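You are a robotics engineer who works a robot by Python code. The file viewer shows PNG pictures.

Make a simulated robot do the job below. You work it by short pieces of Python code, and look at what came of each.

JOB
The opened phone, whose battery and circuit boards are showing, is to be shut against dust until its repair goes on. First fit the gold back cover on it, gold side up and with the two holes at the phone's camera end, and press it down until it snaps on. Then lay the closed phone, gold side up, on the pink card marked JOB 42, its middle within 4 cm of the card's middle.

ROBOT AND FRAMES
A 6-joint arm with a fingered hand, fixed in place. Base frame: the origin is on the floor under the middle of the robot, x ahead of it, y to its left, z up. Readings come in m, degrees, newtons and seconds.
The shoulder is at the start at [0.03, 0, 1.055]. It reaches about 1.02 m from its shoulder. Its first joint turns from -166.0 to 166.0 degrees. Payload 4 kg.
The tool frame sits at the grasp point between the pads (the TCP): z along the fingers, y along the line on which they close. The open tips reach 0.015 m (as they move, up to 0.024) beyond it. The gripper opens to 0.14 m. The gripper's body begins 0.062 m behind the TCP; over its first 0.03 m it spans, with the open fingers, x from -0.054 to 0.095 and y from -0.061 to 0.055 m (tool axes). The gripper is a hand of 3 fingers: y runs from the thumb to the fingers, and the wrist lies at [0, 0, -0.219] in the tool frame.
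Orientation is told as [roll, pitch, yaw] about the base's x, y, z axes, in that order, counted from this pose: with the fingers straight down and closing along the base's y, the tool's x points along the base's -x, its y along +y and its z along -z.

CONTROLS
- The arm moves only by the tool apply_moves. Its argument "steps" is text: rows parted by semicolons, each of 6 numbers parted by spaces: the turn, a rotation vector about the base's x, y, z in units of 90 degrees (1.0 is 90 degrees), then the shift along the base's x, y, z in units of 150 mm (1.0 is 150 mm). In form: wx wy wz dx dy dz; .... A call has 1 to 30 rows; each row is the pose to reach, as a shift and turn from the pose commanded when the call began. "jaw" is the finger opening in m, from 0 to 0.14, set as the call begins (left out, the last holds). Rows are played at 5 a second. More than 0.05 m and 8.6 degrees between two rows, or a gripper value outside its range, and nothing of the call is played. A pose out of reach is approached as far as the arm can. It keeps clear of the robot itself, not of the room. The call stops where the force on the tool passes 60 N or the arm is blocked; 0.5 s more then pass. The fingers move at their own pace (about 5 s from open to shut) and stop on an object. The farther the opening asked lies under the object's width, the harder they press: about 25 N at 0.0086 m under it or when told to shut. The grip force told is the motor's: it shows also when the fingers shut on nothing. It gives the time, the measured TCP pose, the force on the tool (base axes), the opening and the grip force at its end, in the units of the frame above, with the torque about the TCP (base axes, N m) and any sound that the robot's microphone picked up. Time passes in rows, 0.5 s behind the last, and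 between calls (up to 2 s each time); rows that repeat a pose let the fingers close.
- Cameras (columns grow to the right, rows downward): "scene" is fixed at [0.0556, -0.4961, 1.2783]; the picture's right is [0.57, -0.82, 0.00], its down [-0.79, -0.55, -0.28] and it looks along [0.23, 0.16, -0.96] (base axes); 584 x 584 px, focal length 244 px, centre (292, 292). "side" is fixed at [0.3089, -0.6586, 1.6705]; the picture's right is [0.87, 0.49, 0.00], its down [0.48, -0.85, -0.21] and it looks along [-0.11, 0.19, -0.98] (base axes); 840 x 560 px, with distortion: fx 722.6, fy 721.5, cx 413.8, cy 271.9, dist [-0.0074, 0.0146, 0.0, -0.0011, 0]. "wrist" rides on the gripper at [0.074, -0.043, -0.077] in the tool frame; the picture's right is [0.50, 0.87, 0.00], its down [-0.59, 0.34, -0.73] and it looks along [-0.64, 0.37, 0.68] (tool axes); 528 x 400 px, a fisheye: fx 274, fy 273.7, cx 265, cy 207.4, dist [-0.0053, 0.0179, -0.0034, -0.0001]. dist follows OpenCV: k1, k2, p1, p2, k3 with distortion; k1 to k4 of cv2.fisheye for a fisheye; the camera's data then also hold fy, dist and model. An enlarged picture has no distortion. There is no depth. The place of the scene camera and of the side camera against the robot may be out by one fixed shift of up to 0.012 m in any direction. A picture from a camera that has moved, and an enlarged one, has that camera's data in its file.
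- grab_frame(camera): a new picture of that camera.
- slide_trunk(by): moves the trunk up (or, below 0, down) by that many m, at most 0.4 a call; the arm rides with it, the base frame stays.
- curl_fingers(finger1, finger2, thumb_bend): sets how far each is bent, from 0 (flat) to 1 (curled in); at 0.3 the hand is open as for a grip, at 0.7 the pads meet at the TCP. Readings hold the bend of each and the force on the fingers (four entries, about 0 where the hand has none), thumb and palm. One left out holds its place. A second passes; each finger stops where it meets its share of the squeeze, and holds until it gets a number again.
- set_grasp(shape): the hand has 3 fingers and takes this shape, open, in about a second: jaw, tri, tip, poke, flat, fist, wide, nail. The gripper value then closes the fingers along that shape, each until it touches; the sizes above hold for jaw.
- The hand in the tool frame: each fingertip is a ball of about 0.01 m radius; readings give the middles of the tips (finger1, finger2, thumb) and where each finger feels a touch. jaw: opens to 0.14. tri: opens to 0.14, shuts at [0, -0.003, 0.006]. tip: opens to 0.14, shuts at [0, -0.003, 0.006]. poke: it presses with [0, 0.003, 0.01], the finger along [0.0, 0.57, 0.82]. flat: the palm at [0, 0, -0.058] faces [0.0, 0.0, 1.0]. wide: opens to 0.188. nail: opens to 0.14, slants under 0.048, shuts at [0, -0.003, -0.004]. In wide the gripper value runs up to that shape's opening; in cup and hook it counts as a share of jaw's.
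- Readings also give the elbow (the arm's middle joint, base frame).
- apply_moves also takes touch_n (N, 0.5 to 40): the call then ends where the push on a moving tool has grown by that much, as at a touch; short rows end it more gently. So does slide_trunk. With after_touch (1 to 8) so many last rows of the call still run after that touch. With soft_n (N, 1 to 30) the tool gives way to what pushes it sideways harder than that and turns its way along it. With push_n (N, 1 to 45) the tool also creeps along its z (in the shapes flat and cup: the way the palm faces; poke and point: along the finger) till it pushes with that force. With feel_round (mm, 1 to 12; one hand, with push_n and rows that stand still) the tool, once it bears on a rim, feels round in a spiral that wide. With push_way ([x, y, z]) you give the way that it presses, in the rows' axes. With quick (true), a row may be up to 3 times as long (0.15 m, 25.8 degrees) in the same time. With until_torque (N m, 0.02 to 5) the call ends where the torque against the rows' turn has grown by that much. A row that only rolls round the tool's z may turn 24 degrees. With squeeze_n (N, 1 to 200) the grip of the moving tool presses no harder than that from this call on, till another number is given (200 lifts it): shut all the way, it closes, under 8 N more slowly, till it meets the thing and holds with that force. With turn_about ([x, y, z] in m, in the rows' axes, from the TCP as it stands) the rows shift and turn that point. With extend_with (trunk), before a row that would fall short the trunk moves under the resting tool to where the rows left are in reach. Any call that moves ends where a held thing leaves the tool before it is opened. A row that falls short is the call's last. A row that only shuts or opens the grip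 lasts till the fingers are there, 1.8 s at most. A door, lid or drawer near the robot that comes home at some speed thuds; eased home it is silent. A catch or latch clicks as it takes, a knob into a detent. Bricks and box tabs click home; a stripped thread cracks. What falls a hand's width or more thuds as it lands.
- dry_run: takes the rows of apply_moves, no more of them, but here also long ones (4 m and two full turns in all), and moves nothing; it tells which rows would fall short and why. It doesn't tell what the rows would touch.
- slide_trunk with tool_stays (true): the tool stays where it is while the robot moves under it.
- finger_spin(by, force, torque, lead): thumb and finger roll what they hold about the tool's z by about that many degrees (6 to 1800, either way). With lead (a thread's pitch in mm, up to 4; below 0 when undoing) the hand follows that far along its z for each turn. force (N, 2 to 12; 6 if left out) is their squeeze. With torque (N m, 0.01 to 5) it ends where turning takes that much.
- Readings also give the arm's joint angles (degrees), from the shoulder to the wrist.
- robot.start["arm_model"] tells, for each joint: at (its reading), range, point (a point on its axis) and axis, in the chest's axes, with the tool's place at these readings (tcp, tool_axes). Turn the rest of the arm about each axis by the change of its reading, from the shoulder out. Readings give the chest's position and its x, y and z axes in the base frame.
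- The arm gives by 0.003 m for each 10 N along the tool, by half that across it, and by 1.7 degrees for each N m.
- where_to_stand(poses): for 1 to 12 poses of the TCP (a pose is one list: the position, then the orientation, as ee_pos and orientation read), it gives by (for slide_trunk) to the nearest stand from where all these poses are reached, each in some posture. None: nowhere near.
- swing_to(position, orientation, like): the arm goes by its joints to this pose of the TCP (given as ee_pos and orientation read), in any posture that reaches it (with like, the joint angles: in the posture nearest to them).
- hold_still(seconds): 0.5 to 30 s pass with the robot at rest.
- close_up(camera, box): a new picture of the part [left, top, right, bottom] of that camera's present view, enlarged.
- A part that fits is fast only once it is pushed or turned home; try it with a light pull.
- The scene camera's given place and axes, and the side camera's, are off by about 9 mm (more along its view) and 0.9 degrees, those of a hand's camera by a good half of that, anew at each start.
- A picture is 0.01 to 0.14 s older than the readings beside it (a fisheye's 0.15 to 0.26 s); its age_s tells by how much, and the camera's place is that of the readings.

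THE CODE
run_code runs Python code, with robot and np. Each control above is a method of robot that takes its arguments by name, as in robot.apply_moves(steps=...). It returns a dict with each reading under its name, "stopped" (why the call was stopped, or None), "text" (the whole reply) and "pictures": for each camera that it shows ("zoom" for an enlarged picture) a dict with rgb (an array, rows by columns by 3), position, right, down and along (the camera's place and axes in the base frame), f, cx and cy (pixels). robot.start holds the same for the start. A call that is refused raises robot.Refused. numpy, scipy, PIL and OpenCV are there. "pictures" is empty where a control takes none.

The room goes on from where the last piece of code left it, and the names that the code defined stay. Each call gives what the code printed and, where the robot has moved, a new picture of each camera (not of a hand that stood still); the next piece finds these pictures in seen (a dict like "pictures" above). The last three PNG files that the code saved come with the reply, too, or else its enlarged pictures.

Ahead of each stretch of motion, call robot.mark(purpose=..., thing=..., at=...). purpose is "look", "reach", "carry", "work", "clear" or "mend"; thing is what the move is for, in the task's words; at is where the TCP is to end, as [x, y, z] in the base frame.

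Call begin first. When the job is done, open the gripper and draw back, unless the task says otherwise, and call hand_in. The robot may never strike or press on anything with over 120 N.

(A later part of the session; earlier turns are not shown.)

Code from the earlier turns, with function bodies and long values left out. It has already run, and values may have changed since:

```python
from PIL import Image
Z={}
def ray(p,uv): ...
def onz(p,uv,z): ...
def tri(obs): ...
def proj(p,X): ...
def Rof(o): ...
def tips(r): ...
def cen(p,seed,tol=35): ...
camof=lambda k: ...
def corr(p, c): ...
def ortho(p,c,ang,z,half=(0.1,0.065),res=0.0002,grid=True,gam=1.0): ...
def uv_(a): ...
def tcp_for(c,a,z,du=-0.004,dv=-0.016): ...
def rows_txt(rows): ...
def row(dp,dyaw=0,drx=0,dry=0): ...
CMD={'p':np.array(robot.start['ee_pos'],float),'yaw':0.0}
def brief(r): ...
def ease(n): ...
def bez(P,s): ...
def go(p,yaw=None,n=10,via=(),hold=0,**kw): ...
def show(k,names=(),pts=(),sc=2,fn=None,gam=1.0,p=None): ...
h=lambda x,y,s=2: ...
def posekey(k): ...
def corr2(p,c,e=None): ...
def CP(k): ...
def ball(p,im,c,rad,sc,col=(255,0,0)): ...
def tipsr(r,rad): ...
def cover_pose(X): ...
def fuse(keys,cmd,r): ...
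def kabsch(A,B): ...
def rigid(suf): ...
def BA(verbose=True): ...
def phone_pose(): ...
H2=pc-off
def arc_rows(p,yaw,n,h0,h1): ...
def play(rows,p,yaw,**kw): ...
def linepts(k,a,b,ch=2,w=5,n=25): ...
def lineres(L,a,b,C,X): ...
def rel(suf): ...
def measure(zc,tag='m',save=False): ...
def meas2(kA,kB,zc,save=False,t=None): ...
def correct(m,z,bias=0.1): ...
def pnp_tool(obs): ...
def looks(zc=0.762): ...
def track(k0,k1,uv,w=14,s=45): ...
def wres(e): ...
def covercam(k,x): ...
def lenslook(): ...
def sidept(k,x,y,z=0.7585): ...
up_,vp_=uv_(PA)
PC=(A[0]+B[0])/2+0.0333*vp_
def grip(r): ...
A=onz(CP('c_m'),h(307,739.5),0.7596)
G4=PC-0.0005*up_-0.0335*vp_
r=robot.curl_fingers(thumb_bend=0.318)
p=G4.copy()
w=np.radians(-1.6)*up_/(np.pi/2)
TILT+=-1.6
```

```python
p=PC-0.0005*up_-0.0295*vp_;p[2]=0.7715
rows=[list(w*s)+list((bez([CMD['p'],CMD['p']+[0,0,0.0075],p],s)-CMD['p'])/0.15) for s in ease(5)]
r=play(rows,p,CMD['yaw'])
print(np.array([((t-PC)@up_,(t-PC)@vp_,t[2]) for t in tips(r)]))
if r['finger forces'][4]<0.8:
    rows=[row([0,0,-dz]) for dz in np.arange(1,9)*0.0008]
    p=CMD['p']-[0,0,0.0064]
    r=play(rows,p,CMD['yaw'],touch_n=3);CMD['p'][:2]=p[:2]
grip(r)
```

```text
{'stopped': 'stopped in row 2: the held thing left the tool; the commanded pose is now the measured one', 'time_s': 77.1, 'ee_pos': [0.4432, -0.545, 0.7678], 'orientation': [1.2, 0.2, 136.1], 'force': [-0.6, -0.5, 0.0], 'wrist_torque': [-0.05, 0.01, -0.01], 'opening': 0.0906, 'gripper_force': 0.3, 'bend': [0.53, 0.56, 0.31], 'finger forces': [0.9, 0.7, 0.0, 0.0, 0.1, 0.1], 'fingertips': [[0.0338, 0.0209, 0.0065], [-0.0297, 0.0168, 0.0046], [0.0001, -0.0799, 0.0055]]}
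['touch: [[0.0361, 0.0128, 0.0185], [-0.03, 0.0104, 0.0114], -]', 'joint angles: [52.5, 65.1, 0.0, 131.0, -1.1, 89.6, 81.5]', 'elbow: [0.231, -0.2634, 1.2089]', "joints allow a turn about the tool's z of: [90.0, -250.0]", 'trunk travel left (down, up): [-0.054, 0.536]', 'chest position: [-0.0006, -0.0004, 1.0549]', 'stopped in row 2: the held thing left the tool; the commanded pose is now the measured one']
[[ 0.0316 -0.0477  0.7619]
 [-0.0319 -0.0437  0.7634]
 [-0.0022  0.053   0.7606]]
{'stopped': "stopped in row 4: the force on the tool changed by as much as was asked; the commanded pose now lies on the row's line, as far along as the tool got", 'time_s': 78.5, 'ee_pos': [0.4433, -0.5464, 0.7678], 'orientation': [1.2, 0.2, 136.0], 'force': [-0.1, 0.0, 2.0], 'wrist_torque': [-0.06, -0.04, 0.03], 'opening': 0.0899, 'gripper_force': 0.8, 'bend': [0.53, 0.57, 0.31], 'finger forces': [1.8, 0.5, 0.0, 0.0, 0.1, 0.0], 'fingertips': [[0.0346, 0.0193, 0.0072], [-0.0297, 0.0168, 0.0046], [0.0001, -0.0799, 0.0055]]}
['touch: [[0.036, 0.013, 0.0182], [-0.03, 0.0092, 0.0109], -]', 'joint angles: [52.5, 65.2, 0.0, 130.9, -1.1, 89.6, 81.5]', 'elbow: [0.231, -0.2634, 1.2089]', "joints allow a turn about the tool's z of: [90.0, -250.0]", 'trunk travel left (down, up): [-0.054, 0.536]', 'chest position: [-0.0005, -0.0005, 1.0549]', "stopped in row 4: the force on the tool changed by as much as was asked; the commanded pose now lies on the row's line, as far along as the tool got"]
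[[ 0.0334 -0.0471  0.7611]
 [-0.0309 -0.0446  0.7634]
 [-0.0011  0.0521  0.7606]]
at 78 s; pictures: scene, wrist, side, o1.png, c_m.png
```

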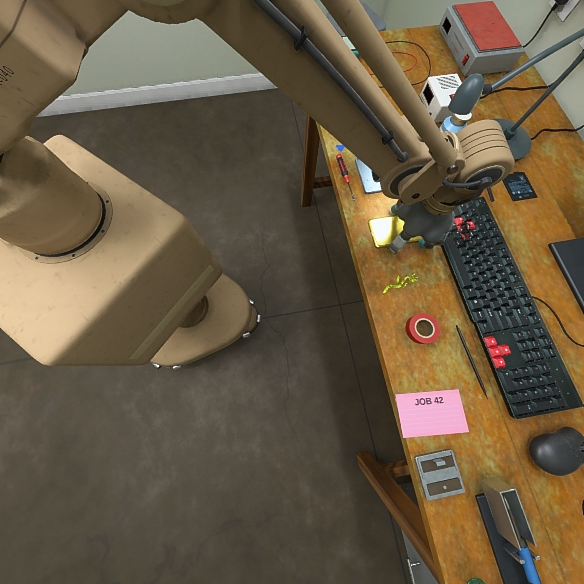

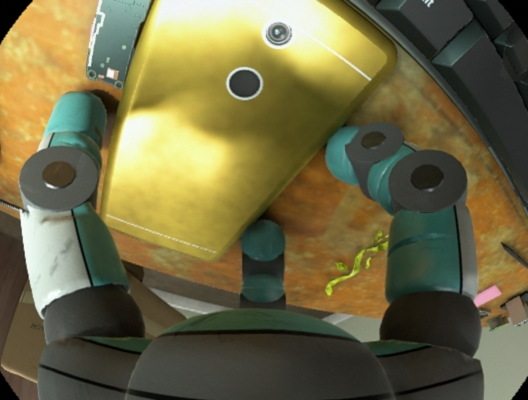

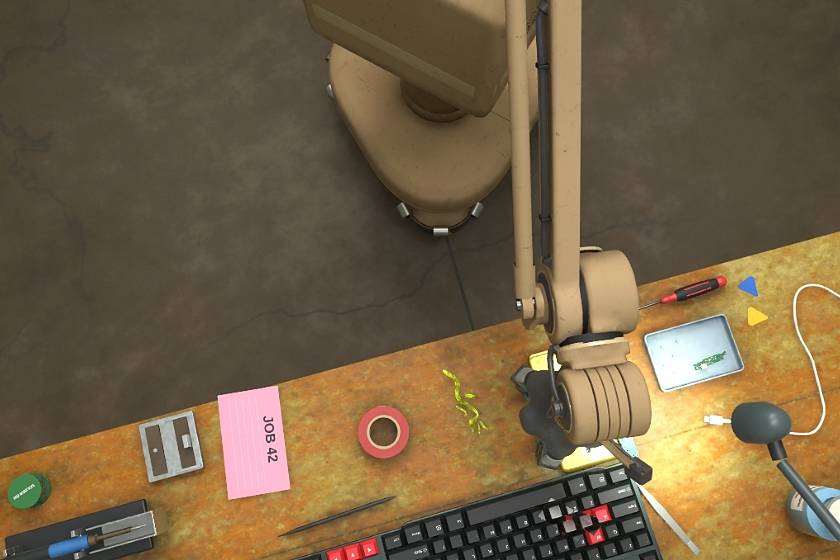

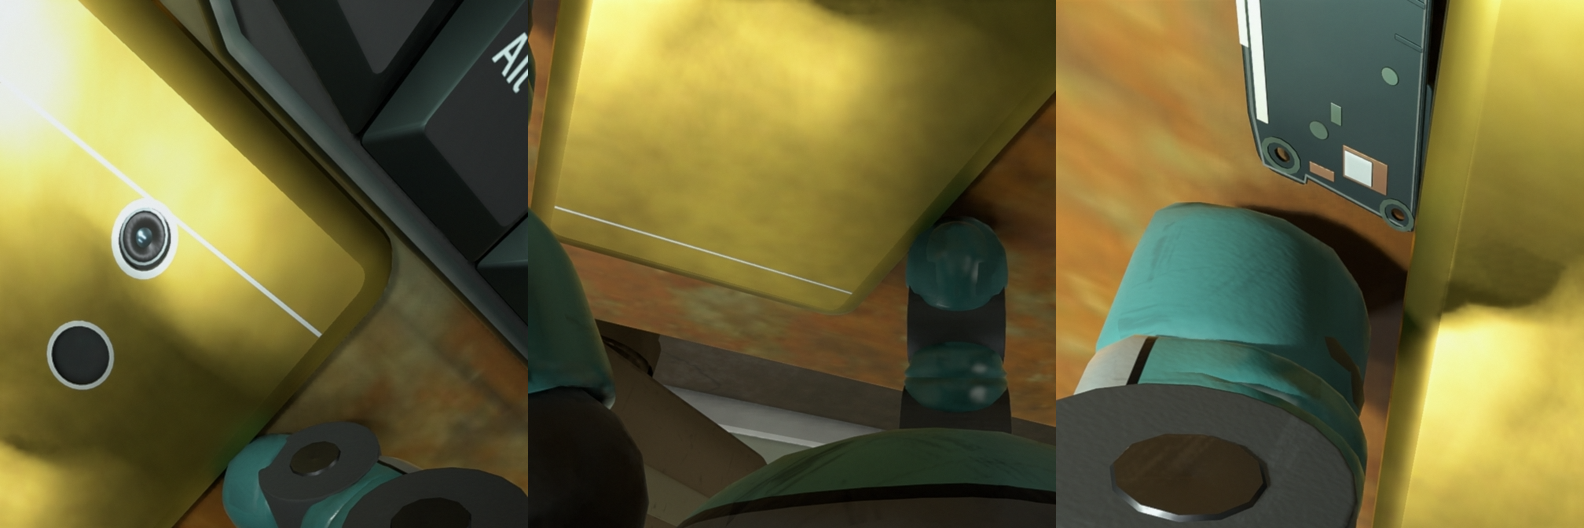

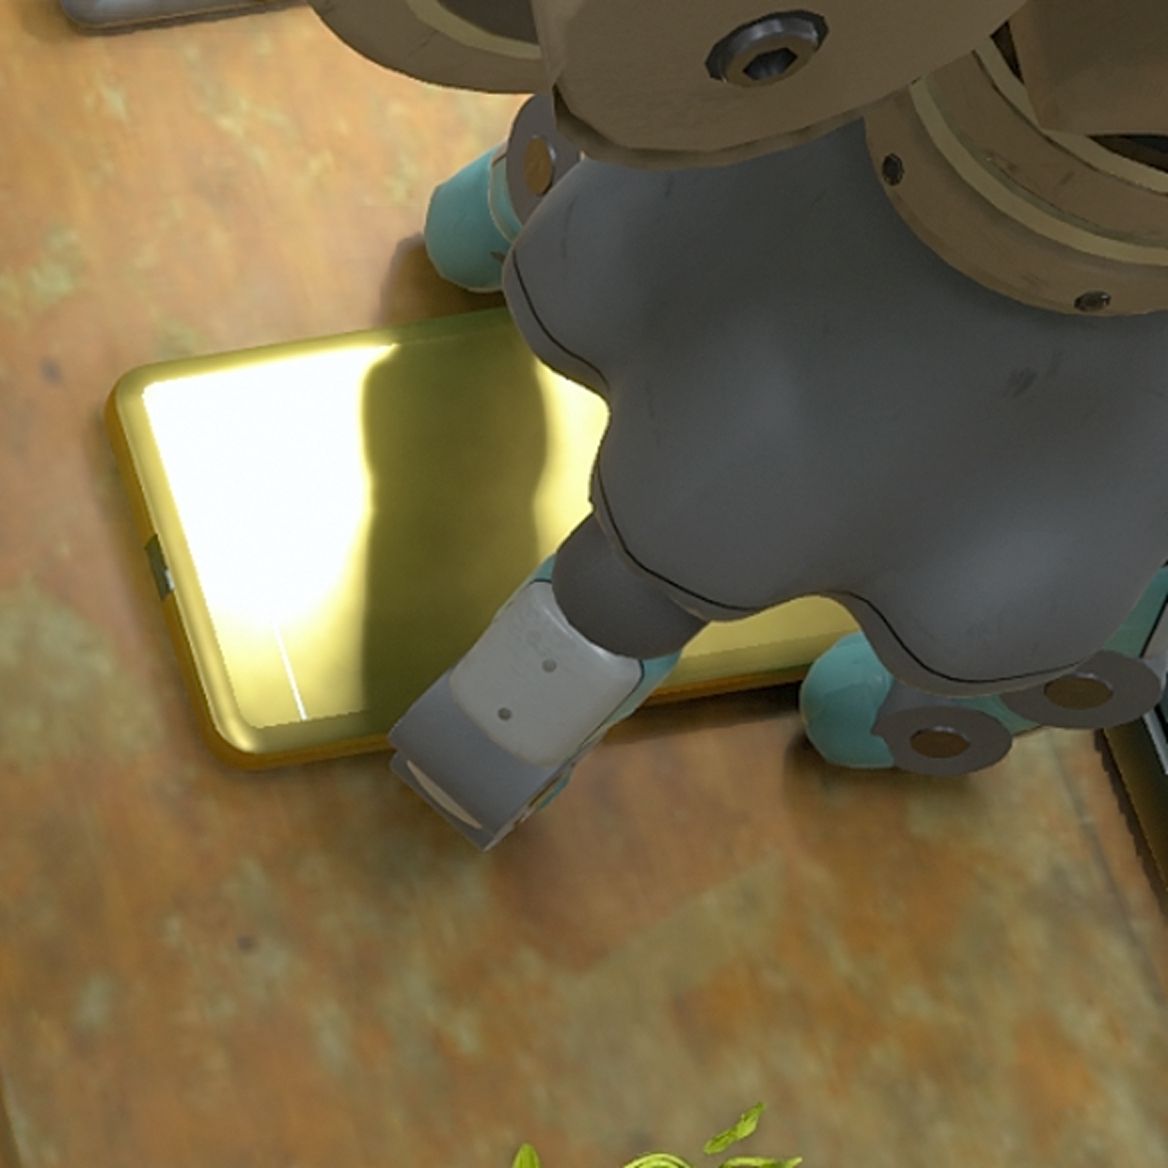

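```python
CMD['p']=np.array([0.4433,-0.5457,0.7676])
w=(-1.6*up_-0.3*vp_)/90
d=-0.003*vp_
rows=[list(w*s)+list((d*s+np.array([0,0,0.0012*min(1,2*s)]))/0.15) for s in ease(4)]+[list(w)+list((d+np.array([0,0,0.0012-dz]))/0.15) for dz in np.arange(1,7)*0.0007]
p=CMD['p']+d+[0,0,-0.003]
r=play(rows,p,CMD['yaw'],touch_n=3);CMD['p'][:2]=p[:2]
grip(r)
```

```text
{'stopped': "stopped in row 8: the force on the tool changed by as much as was asked; the commanded pose now lies on the row's line, as far along as the tool got", 'time_s': 80.6, 'ee_pos': [0.4428, -0.5486, 0.7682], 'orientation': [2.4, 0.4, 136.2], 'force': [-0.4, -0.7, -0.4], 'wrist_torque': [0.0, -0.03, -0.04], 'opening': 0.0901, 'gripper_force': 0.0, 'bend': [0.54, 0.57, 0.32], 'finger forces': [0.1, 0.0, 0.0, 0.1, 0.1, 0.0], 'fingertips': [[0.0338, 0.0184, 0.007], [-0.0288, 0.0166, 0.0045], [0.0, -0.081, 0.004]]}
['joint angles: [52.2, 65.0, 0.0, 131.3, -2.4, 89.2, 81.7]', 'elbow: [0.2326, -0.2588, 1.2091]', "joints allow a turn about the tool's z of: [90.0, -250.0]", 'trunk travel left (down, up): [-0.054, 0.536]', 'chest position: [-0.0005, -0.0006, 1.0549]', "stopped in row 8: the force on the tool changed by as much as was asked; the commanded pose now lies on the row's line, as far along as the tool got"]
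[[ 0.0338 -0.0482  0.7622]
 [-0.0288 -0.0465  0.7642]
 [-0.0002  0.0512  0.7608]]
at 81 s; pictures: scene, wrist, side, o1.png, c_m.png
```

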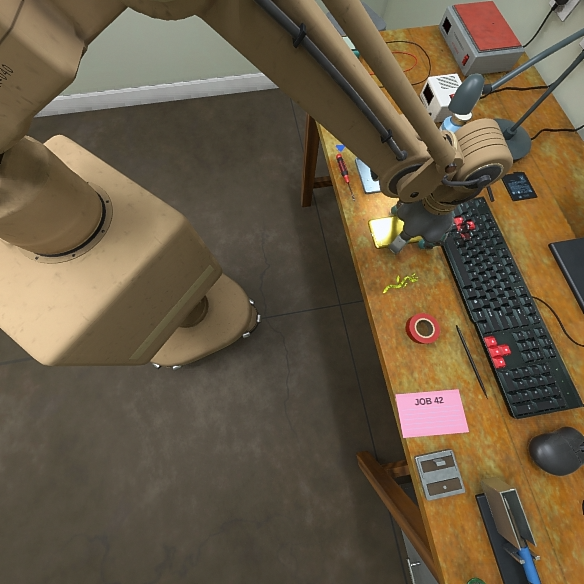

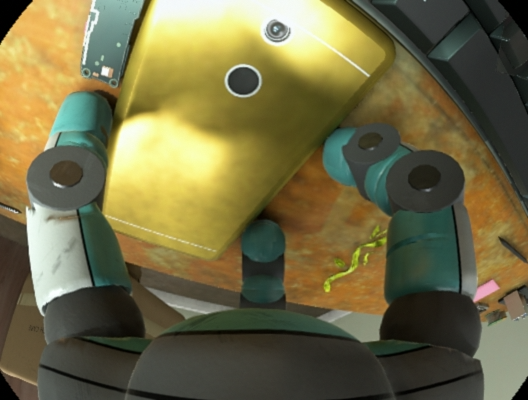

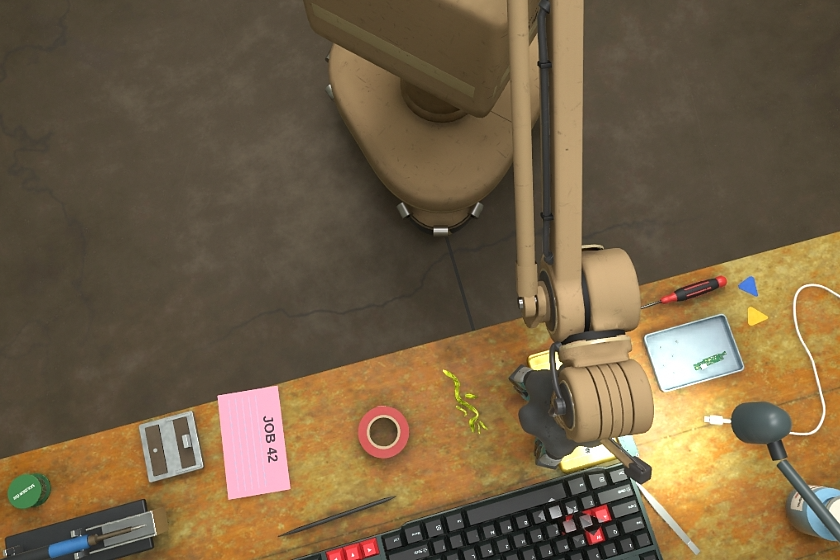

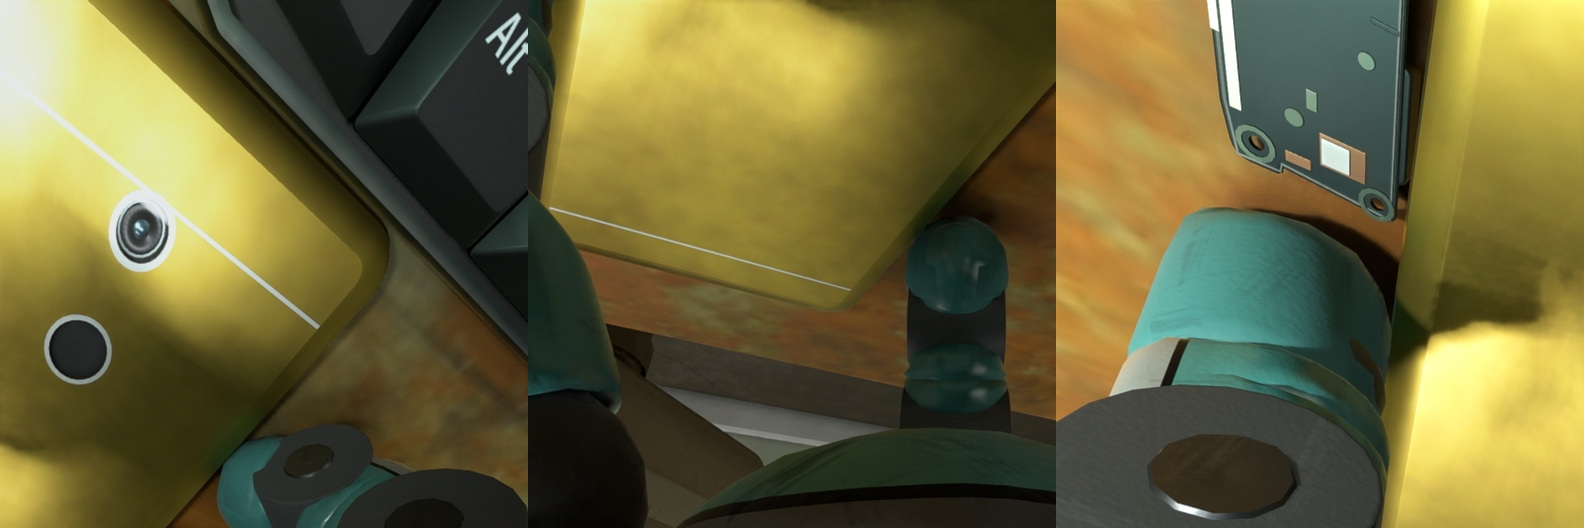

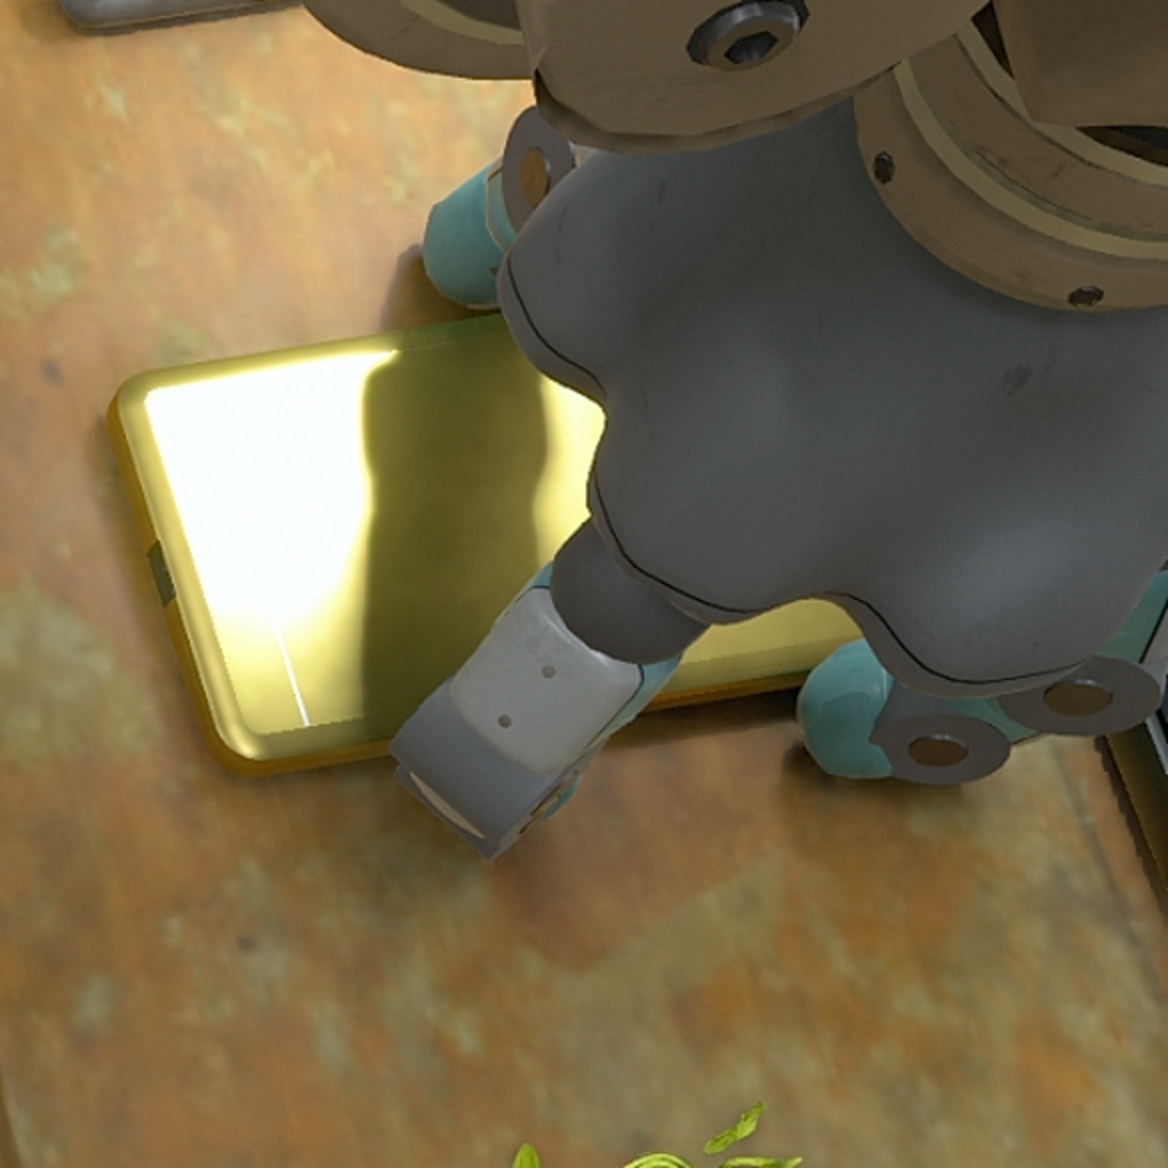

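```python
R=Rof([0,0,139.15]);p0=CP('wrist3');qt=dict(Z['wrist3']);qt['position']=R.T@(p0['position']-H2)
for a in ['right','down','along']:qt[a]=R.T@p0[a]
for uvp,tip in [((68,174),(0.080,0.006)),((55,175),(0.0752,0.006)),((57,176),(0.0778,0.006)),((50,175),(0.0635,0.006)),((46,176),(0.070,0.0049)),((46,176),(0.0685,0.0045)),((112,177),(0.030,0.006)),((65,173),(0.0716,0.0076)),((66,174),(0.081,0.004))]:
    o,d=ray(qt,uvp);K=o+d*(0.0125-o[0])/d[0];kr,kz=-K[1],K[2]
    print(uvp,tip,'knuckle',round(kr,4),round(kz,4),'len',round(np.hypot(tip[0]-kr,tip[1]-kz),4),'tilt out',round(np.degrees(np.arctan2(tip[0]-kr,tip[1]-kz)),1))
x15=pnp_tool([('hole','w_a7',(77.5,349.5)),('camhole','w_a7',(142,231)),('l1b','w_a7',(319,328)),('l2a','w_b7',(549.5-528,208)),('l2b','w_b7',(850.5-528,290))])
```

```text
(68, 174) (0.08, 0.006) knuckle 0.0651 -0.0313 len 0.0402 tilt out 21.8
(55, 175) (0.0752, 0.006) knuckle 0.0681 -0.0332 len 0.0399 tilt out 10.3
(57, 176) (0.0778, 0.006) knuckle 0.0674 -0.0333 len 0.0406 tilt out 14.8
(50, 175) (0.0635, 0.006) knuckle 0.0693 -0.0338 len 0.0403 tilt out -8.3
(46, 176) (0.07, 0.0049) knuckle 0.0701 -0.0346 len 0.0395 tilt out -0.2
(46, 176) (0.0685, 0.0045) knuckle 0.0701 -0.0346 len 0.0391 tilt out -2.4
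(112, 177) (0.03, 0.006) knuckle 0.0537 -0.0266 len 0.0403 tilt out -36.0
(65, 173) (0.0716, 0.0076) knuckle 0.066 -0.0314 len 0.0394 tilt out 8.2
(66, 174) (0.081, 0.004) knuckle 0.0655 -0.0316 len 0.0388 tilt out 23.5
tilt/turn [ 2.3306  0.2928 -0.5251] pos mm [ 2.3273 29.7185 -7.9007] res 1.029492237746922
at 81 s; pictures: none, as the robot has not moved
```

```python
r=robot.curl_fingers(finger1=0.495,finger2=0.495);brief(r)
w=(-0.8*up_+0.15*vp_)/90;d=np.array([0,0,0.003])+0.001*vp_-0.001*up_
r=play([list(w*s)+list(d*s/0.15) for s in ease(3)],CMD['p']+d,CMD['yaw'],squeeze_n=10)
r=robot.curl_fingers(thumb_bend=0.352);brief(r)
p=CMD['p']-[0,0,0.0056]
r=play([row([0,0,-dz]) for dz in np.arange(1,9)*0.0007],p,CMD['yaw'],touch_n=3);CMD['p'][:2]=p[:2]
grip(r)
```

```text
{'stopped': None, 'time_s': 81.9, 'ee_pos': [0.4428, -0.5489, 0.7687], 'orientation': [2.4, 0.4, 136.2], 'force': [0.2, 0.0, 0.2], 'wrist_torque': [0.01, 0.0, -0.02], 'opening': 0.0937, 'gripper_force': 0.7, 'bend': [0.49, 0.49, 0.32], 'finger forces': [0.1, 0.1, 0.0, 0.0, 1.1, 0.1], 'fingertips': [[0.0405, 0.0232, 0.0058], [-0.0415, 0.0236, 0.0061], [-0.0004, -0.0766, 0.0061]]}
['mean force: [0.44, 0.2, 0.42]', 'touch: [-, -, [0.0005, -0.0726, 0.0122]]', 'joint angles: [52.3, 64.9, 0.0, 131.2, -2.4, 89.2, 81.7]', 'elbow: [0.2326, -0.2588, 1.2091]', 'trunk travel left (down, up): [-0.054, 0.536]', 'chest position: [-0.0004, -0.0004, 1.0549]']
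{'stopped': None, 'time_s': 83.0, 'ee_pos': [0.4424, -0.5461, 0.7718], 'orientation': [3.2, 0.3, 136.0], 'force': [-0.2, 0.7, -0.4], 'wrist_torque': [0.03, 0.01, -0.01], 'opening': 0.0955, 'gripper_force': 0.1, 'bend': [0.49, 0.49, 0.31], 'finger forces': [0.0, 0.0, 0.1, 0.0, 0.1, 0.1], 'fingertips': [[0.0405, 0.0232, 0.0058], [-0.0415, 0.0236, 0.0061], [-0.0005, -0.0788, 0.0048]]}
['joint angles: [51.9, 64.5, 0.0, 131.2, -3.2, 89.3, 82.0]', 'elbow: [0.2309, -0.2555, 1.2129]', "joints allow a turn about the tool's z of: [90.0, -250.0]", 'trunk travel left (down, up): [-0.054, 0.536]', 'chest position: [-0.0005, -0.0005, 1.0549]']
{'stopped': None, 'time_s': 84.3, 'ee_pos': [0.4425, -0.546, 0.7717], 'orientation': [3.1, 0.3, 136.0], 'force': [-0.1, 1.5, -0.6], 'wrist_torque': [-0.01, -0.01, 0.01], 'opening': 0.0855, 'gripper_force': 0.2, 'bend': [0.49, 0.49, 0.37], 'finger forces': [0.0, 0.0, 0.1, 0.0, 0.6, 0.0], 'fingertips': [[0.0405, 0.0232, 0.0058], [-0.0415, 0.0236, 0.0061], [-0.0001, -0.0688, 0.0058]]}
['mean force: [0.17, 0.14, 0.07]', 'touch: [-, -, [0.0007, -0.0603, 0.0101]]', 'joint angles: [51.9, 64.5, 0.0, 131.2, -3.2, 89.3, 82.0]', 'elbow: [0.2309, -0.2555, 1.2129]', 'trunk travel left (down, up): [-0.054, 0.536]', 'chest position: [-0.0004, -0.0005, 1.0549]']
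{'stopped': "stopped in row 7: the force on the tool changed by as much as was asked; the commanded pose now lies on the row's line, as far along as the tool got", 'time_s': 86.1, 'ee_pos': [0.4427, -0.5462, 0.7688], 'orientation': [3.1, 0.3, 136.0], 'force': [-0.6, 0.2, 2.0], 'wrist_torque': [0.03, 0.0, 0.03], 'opening': 0.0885, 'gripper_force': 1.0, 'bend': [0.49, 0.49, 0.34], 'finger forces': [0.5, 0.9, 0.0, 0.0, 0.9, 0.1], 'fingertips': [[0.0401, 0.024, 0.0057], [-0.0415, 0.0236, 0.0061], [0.0003, -0.072, 0.0059]]}
['touch: [[0.0419, 0.017, 0.0131], [-0.0415, 0.0174, 0.0123], [-0.0007, -0.0725, 0.0148]]', 'joint angles: [52.0, 64.7, 0.0, 131.3, -3.1, 89.3, 82.0]', 'elbow: [0.2316, -0.2571, 1.2094]', "joints allow a turn about the tool's z of: [90.0, -250.0]", 'trunk travel left (down, up): [-0.054, 0.536]', 'chest position: [-0.0006, -0.0004, 1.0549]', "stopped in row 7: the force on the tool changed by as much as was asked; the commanded pose now lies on the row's line, as far along as the tool got"]
[[ 0.0383 -0.0522  0.7646]
 [-0.0433 -0.0518  0.7638]
 [-0.0014  0.0436  0.759 ]]
at 86 s; pictures: scene, wrist, side, o1.png, c_m.png
```

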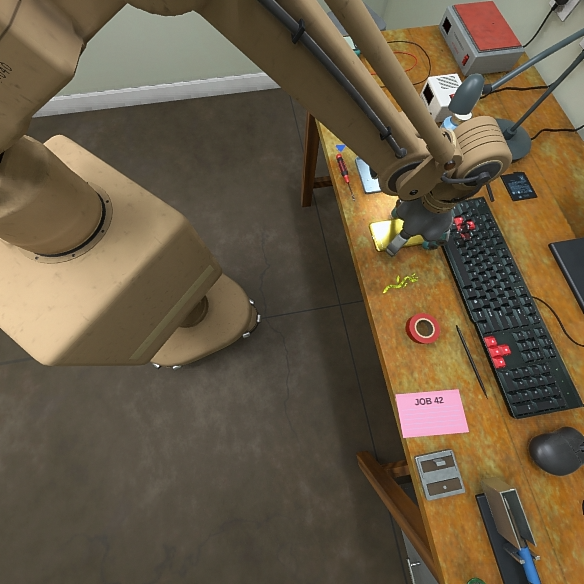

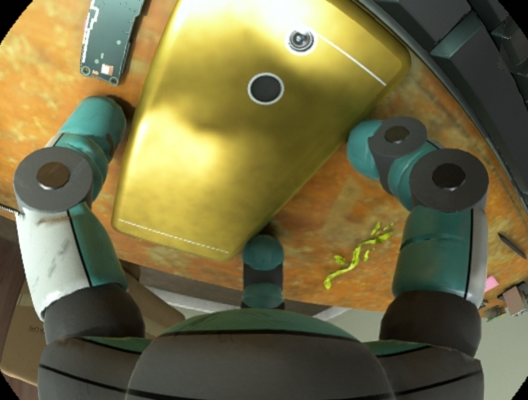

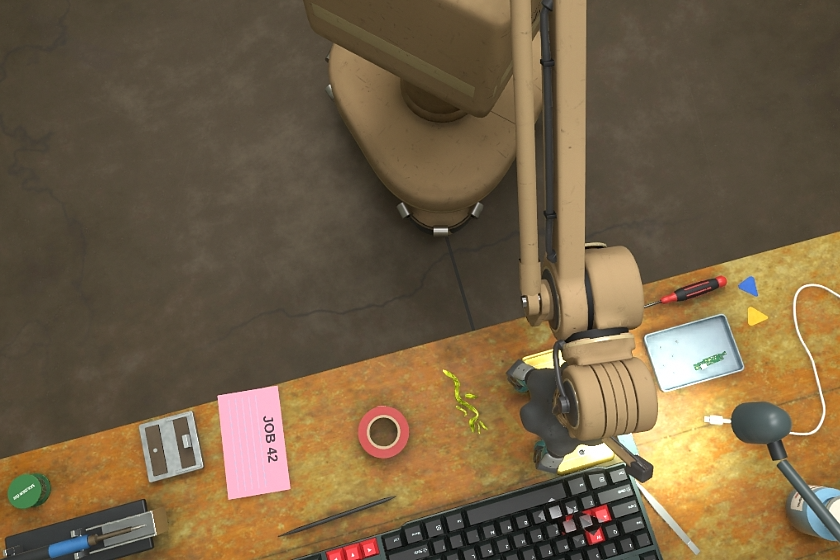

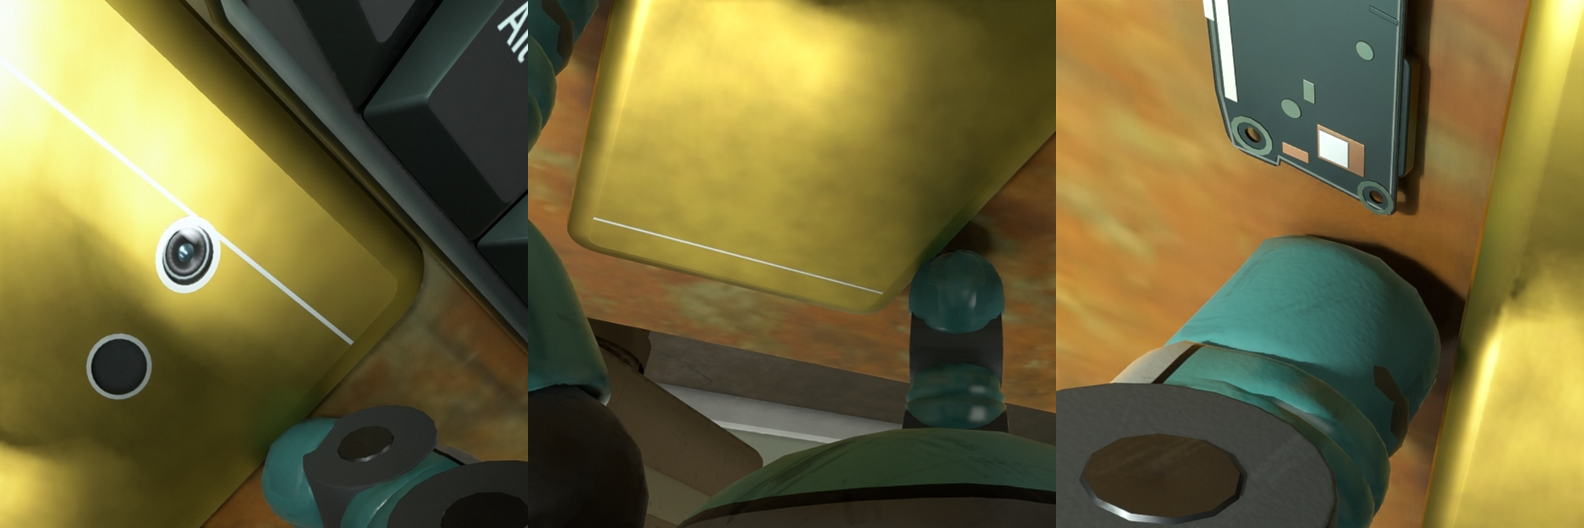

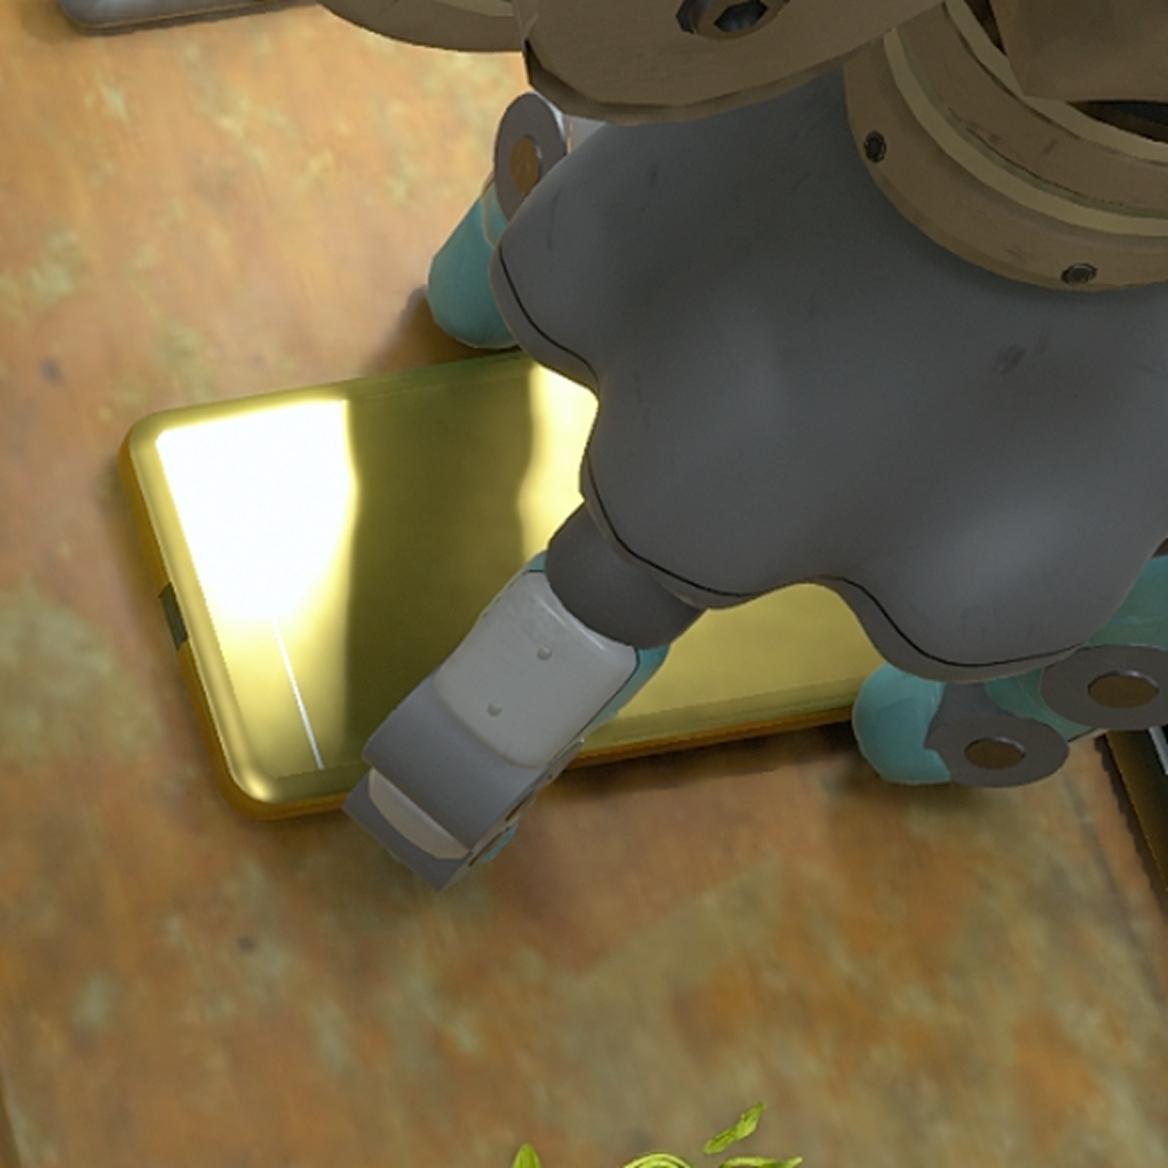

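```python
robot.mark(purpose='reach',thing='closed phone',at=[float(x) for x in CMD['p']])
r=robot.curl_fingers(finger1=0.60,finger2=0.60);brief(r)
grip(r)
```

```text
{'stopped': None, 'time_s': 87.3, 'ee_pos': [0.4423, -0.5467, 0.7691], 'orientation': [3.4, 0.3, 136.0], 'force': [-0.3, -0.4, 2.5], 'wrist_torque': [-0.03, 0.04, 0.0], 'opening': 0.0874, 'gripper_force': 1.0, 'bend': [0.49, 0.49, 0.36], 'finger forces': [1.0, 0.8, 0.1, 0.1, 0.1, 0.0], 'fingertips': [[0.04, 0.0231, 0.0063], [-0.04, 0.0227, 0.0066], [-0.0001, -0.0708, 0.0049]]}
['mean force: [-0.9, -1.13, 2.4]', 'touch: [[0.0399, 0.0168, 0.0136], [-0.04, 0.0163, 0.0126], -]', 'joint angles: [51.9, 64.7, 0.0, 131.3, -3.4, 89.2, 82.0]', 'elbow: [0.2339, -0.2595, 1.2098]', 'trunk travel left (down, up): [-0.054, 0.536]', 'chest position: [-0.0006, -0.0005, 1.0549]']
[[ 0.0383 -0.052   0.7644]
 [-0.0417 -0.0516  0.7636]
 [-0.0018  0.0418  0.76  ]]
at 87 s; pictures: scene, wrist, side, o1.png, c_m.png
```

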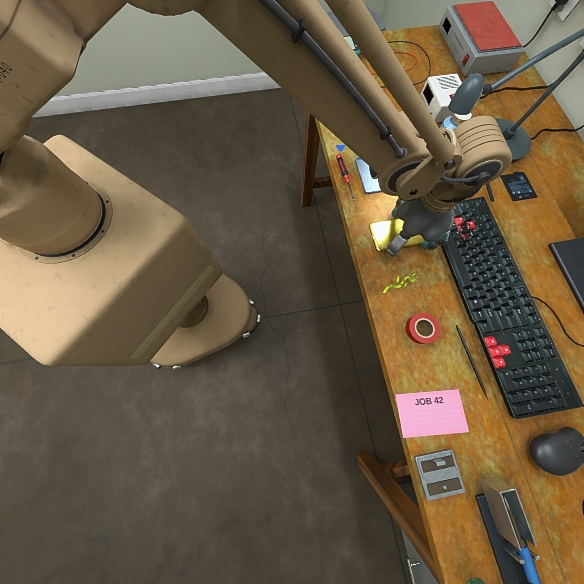

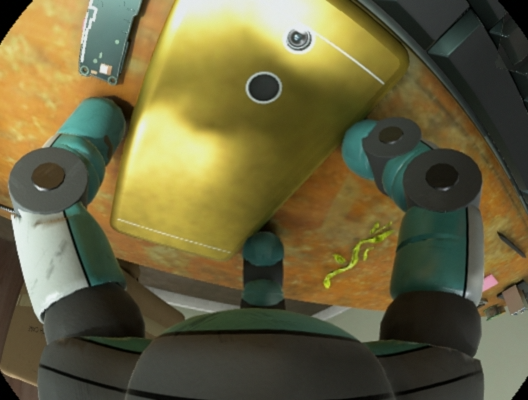

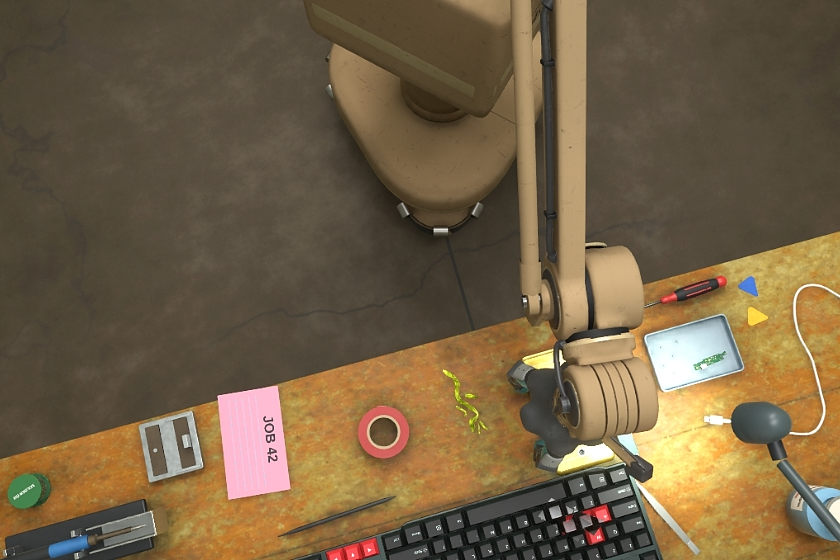

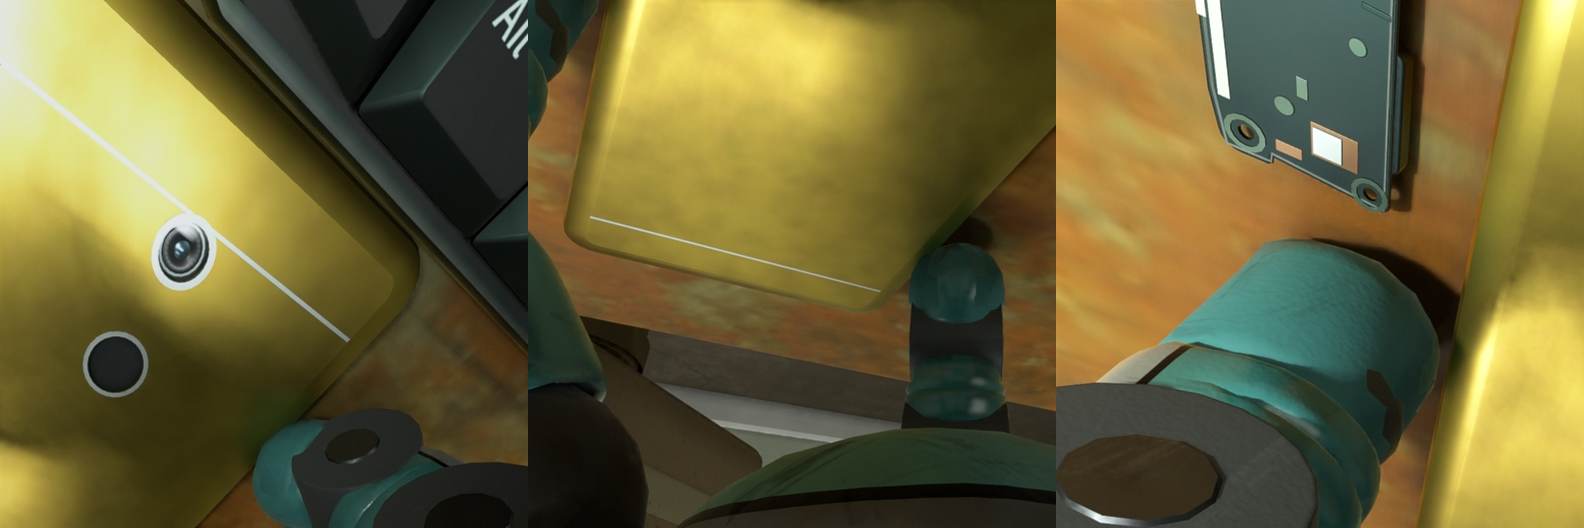

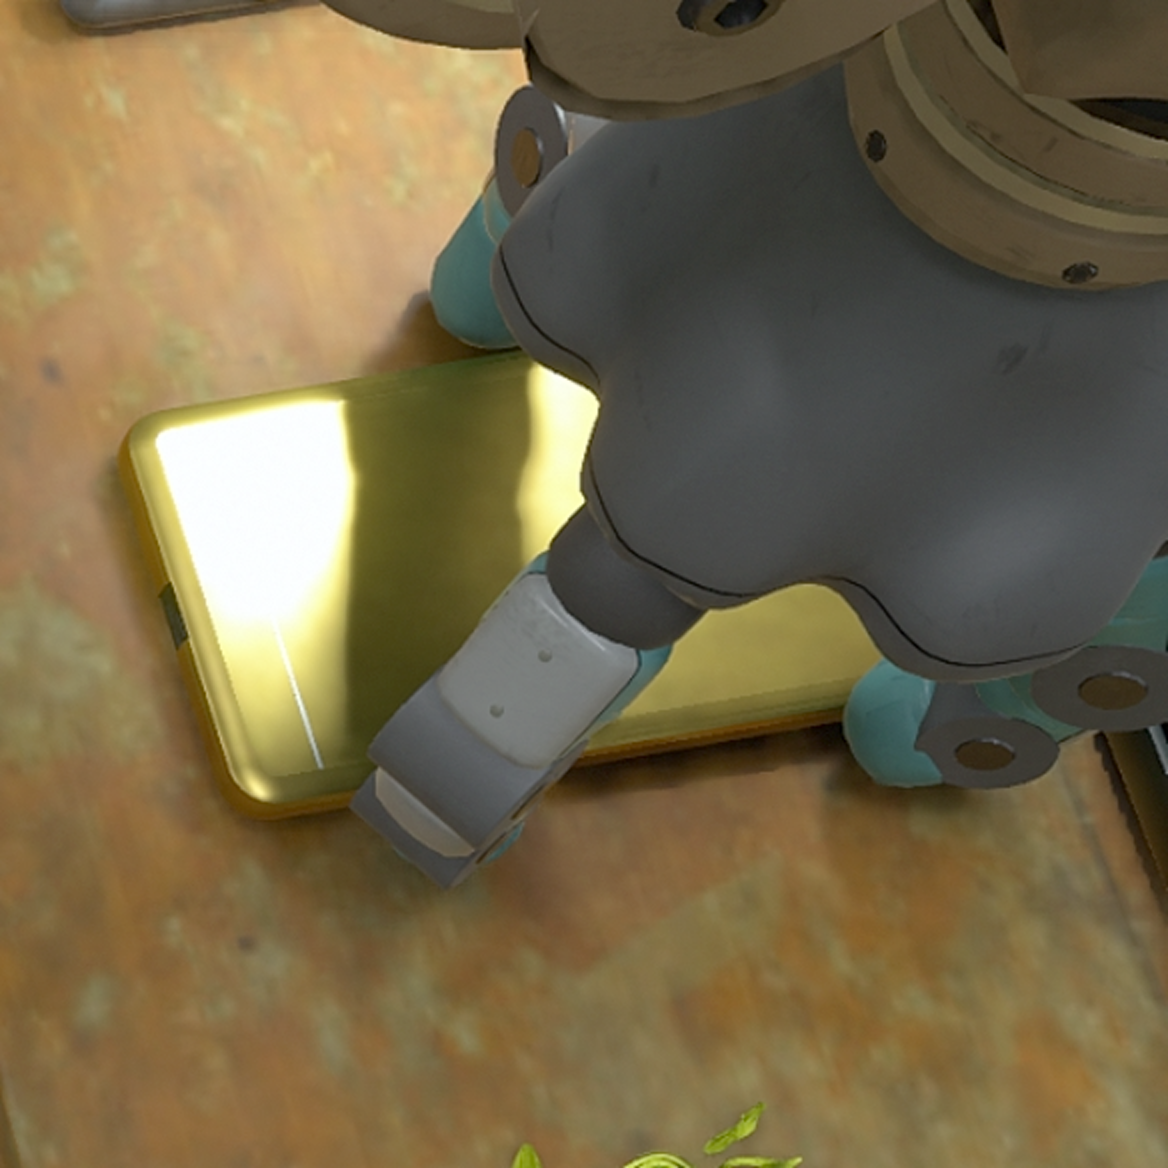

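```python
p=CMD['p']-0.0027*vp_-[0,0,0.001]
r=go(p,n=3,via=[CMD['p']-0.0027*vp_],hold=5)
grip(r)
```

```text
{'stopped': 'stopped in row 5: the held thing left the tool; the commanded pose is now the measured one', 'time_s': 88.9, 'ee_pos': [0.4407, -0.5477, 0.7701], 'orientation': [2.9, 0.3, 136.0], 'force': [0.2, 0.2, 0.5], 'wrist_torque': [-0.01, 0.04, 0.01], 'opening': 0.0871, 'gripper_force': 1.0, 'bend': [0.5, 0.5, 0.36], 'finger forces': [0.4, 0.3, 0.0, 0.0, 0.6, 0.0], 'fingertips': [[0.0399, 0.0218, 0.0053], [-0.0388, 0.0222, 0.0067], [-0.0008, -0.0728, 0.0048]]}
['mean force: [0.46, 0.65, 2.21]', 'touch: [[0.0392, 0.0146, 0.0124], [-0.0388, 0.0142, 0.0117], [-0.0002, -0.0631, 0.0072]]', 'joint angles: [52.3, 64.8, 0.0, 131.3, -2.9, 89.3, 81.8]', 'elbow: [0.2334, -0.262, 1.2123]', "joints allow a turn about the tool's z of: [90.0, -250.0]", 'trunk travel left (down, up): [-0.054, 0.536]', 'chest position: [-0.0005, -0.0004, 1.0549]', 'stopped in row 5: the held thing left the tool; the commanded pose is now the measured one']
[[ 0.0377 -0.0525  0.7661]
 [-0.041  -0.0529  0.7643]
 [-0.0029  0.042   0.7616]]
at 89 s; pictures: scene, wrist, side, o1.png, c_m.png
```

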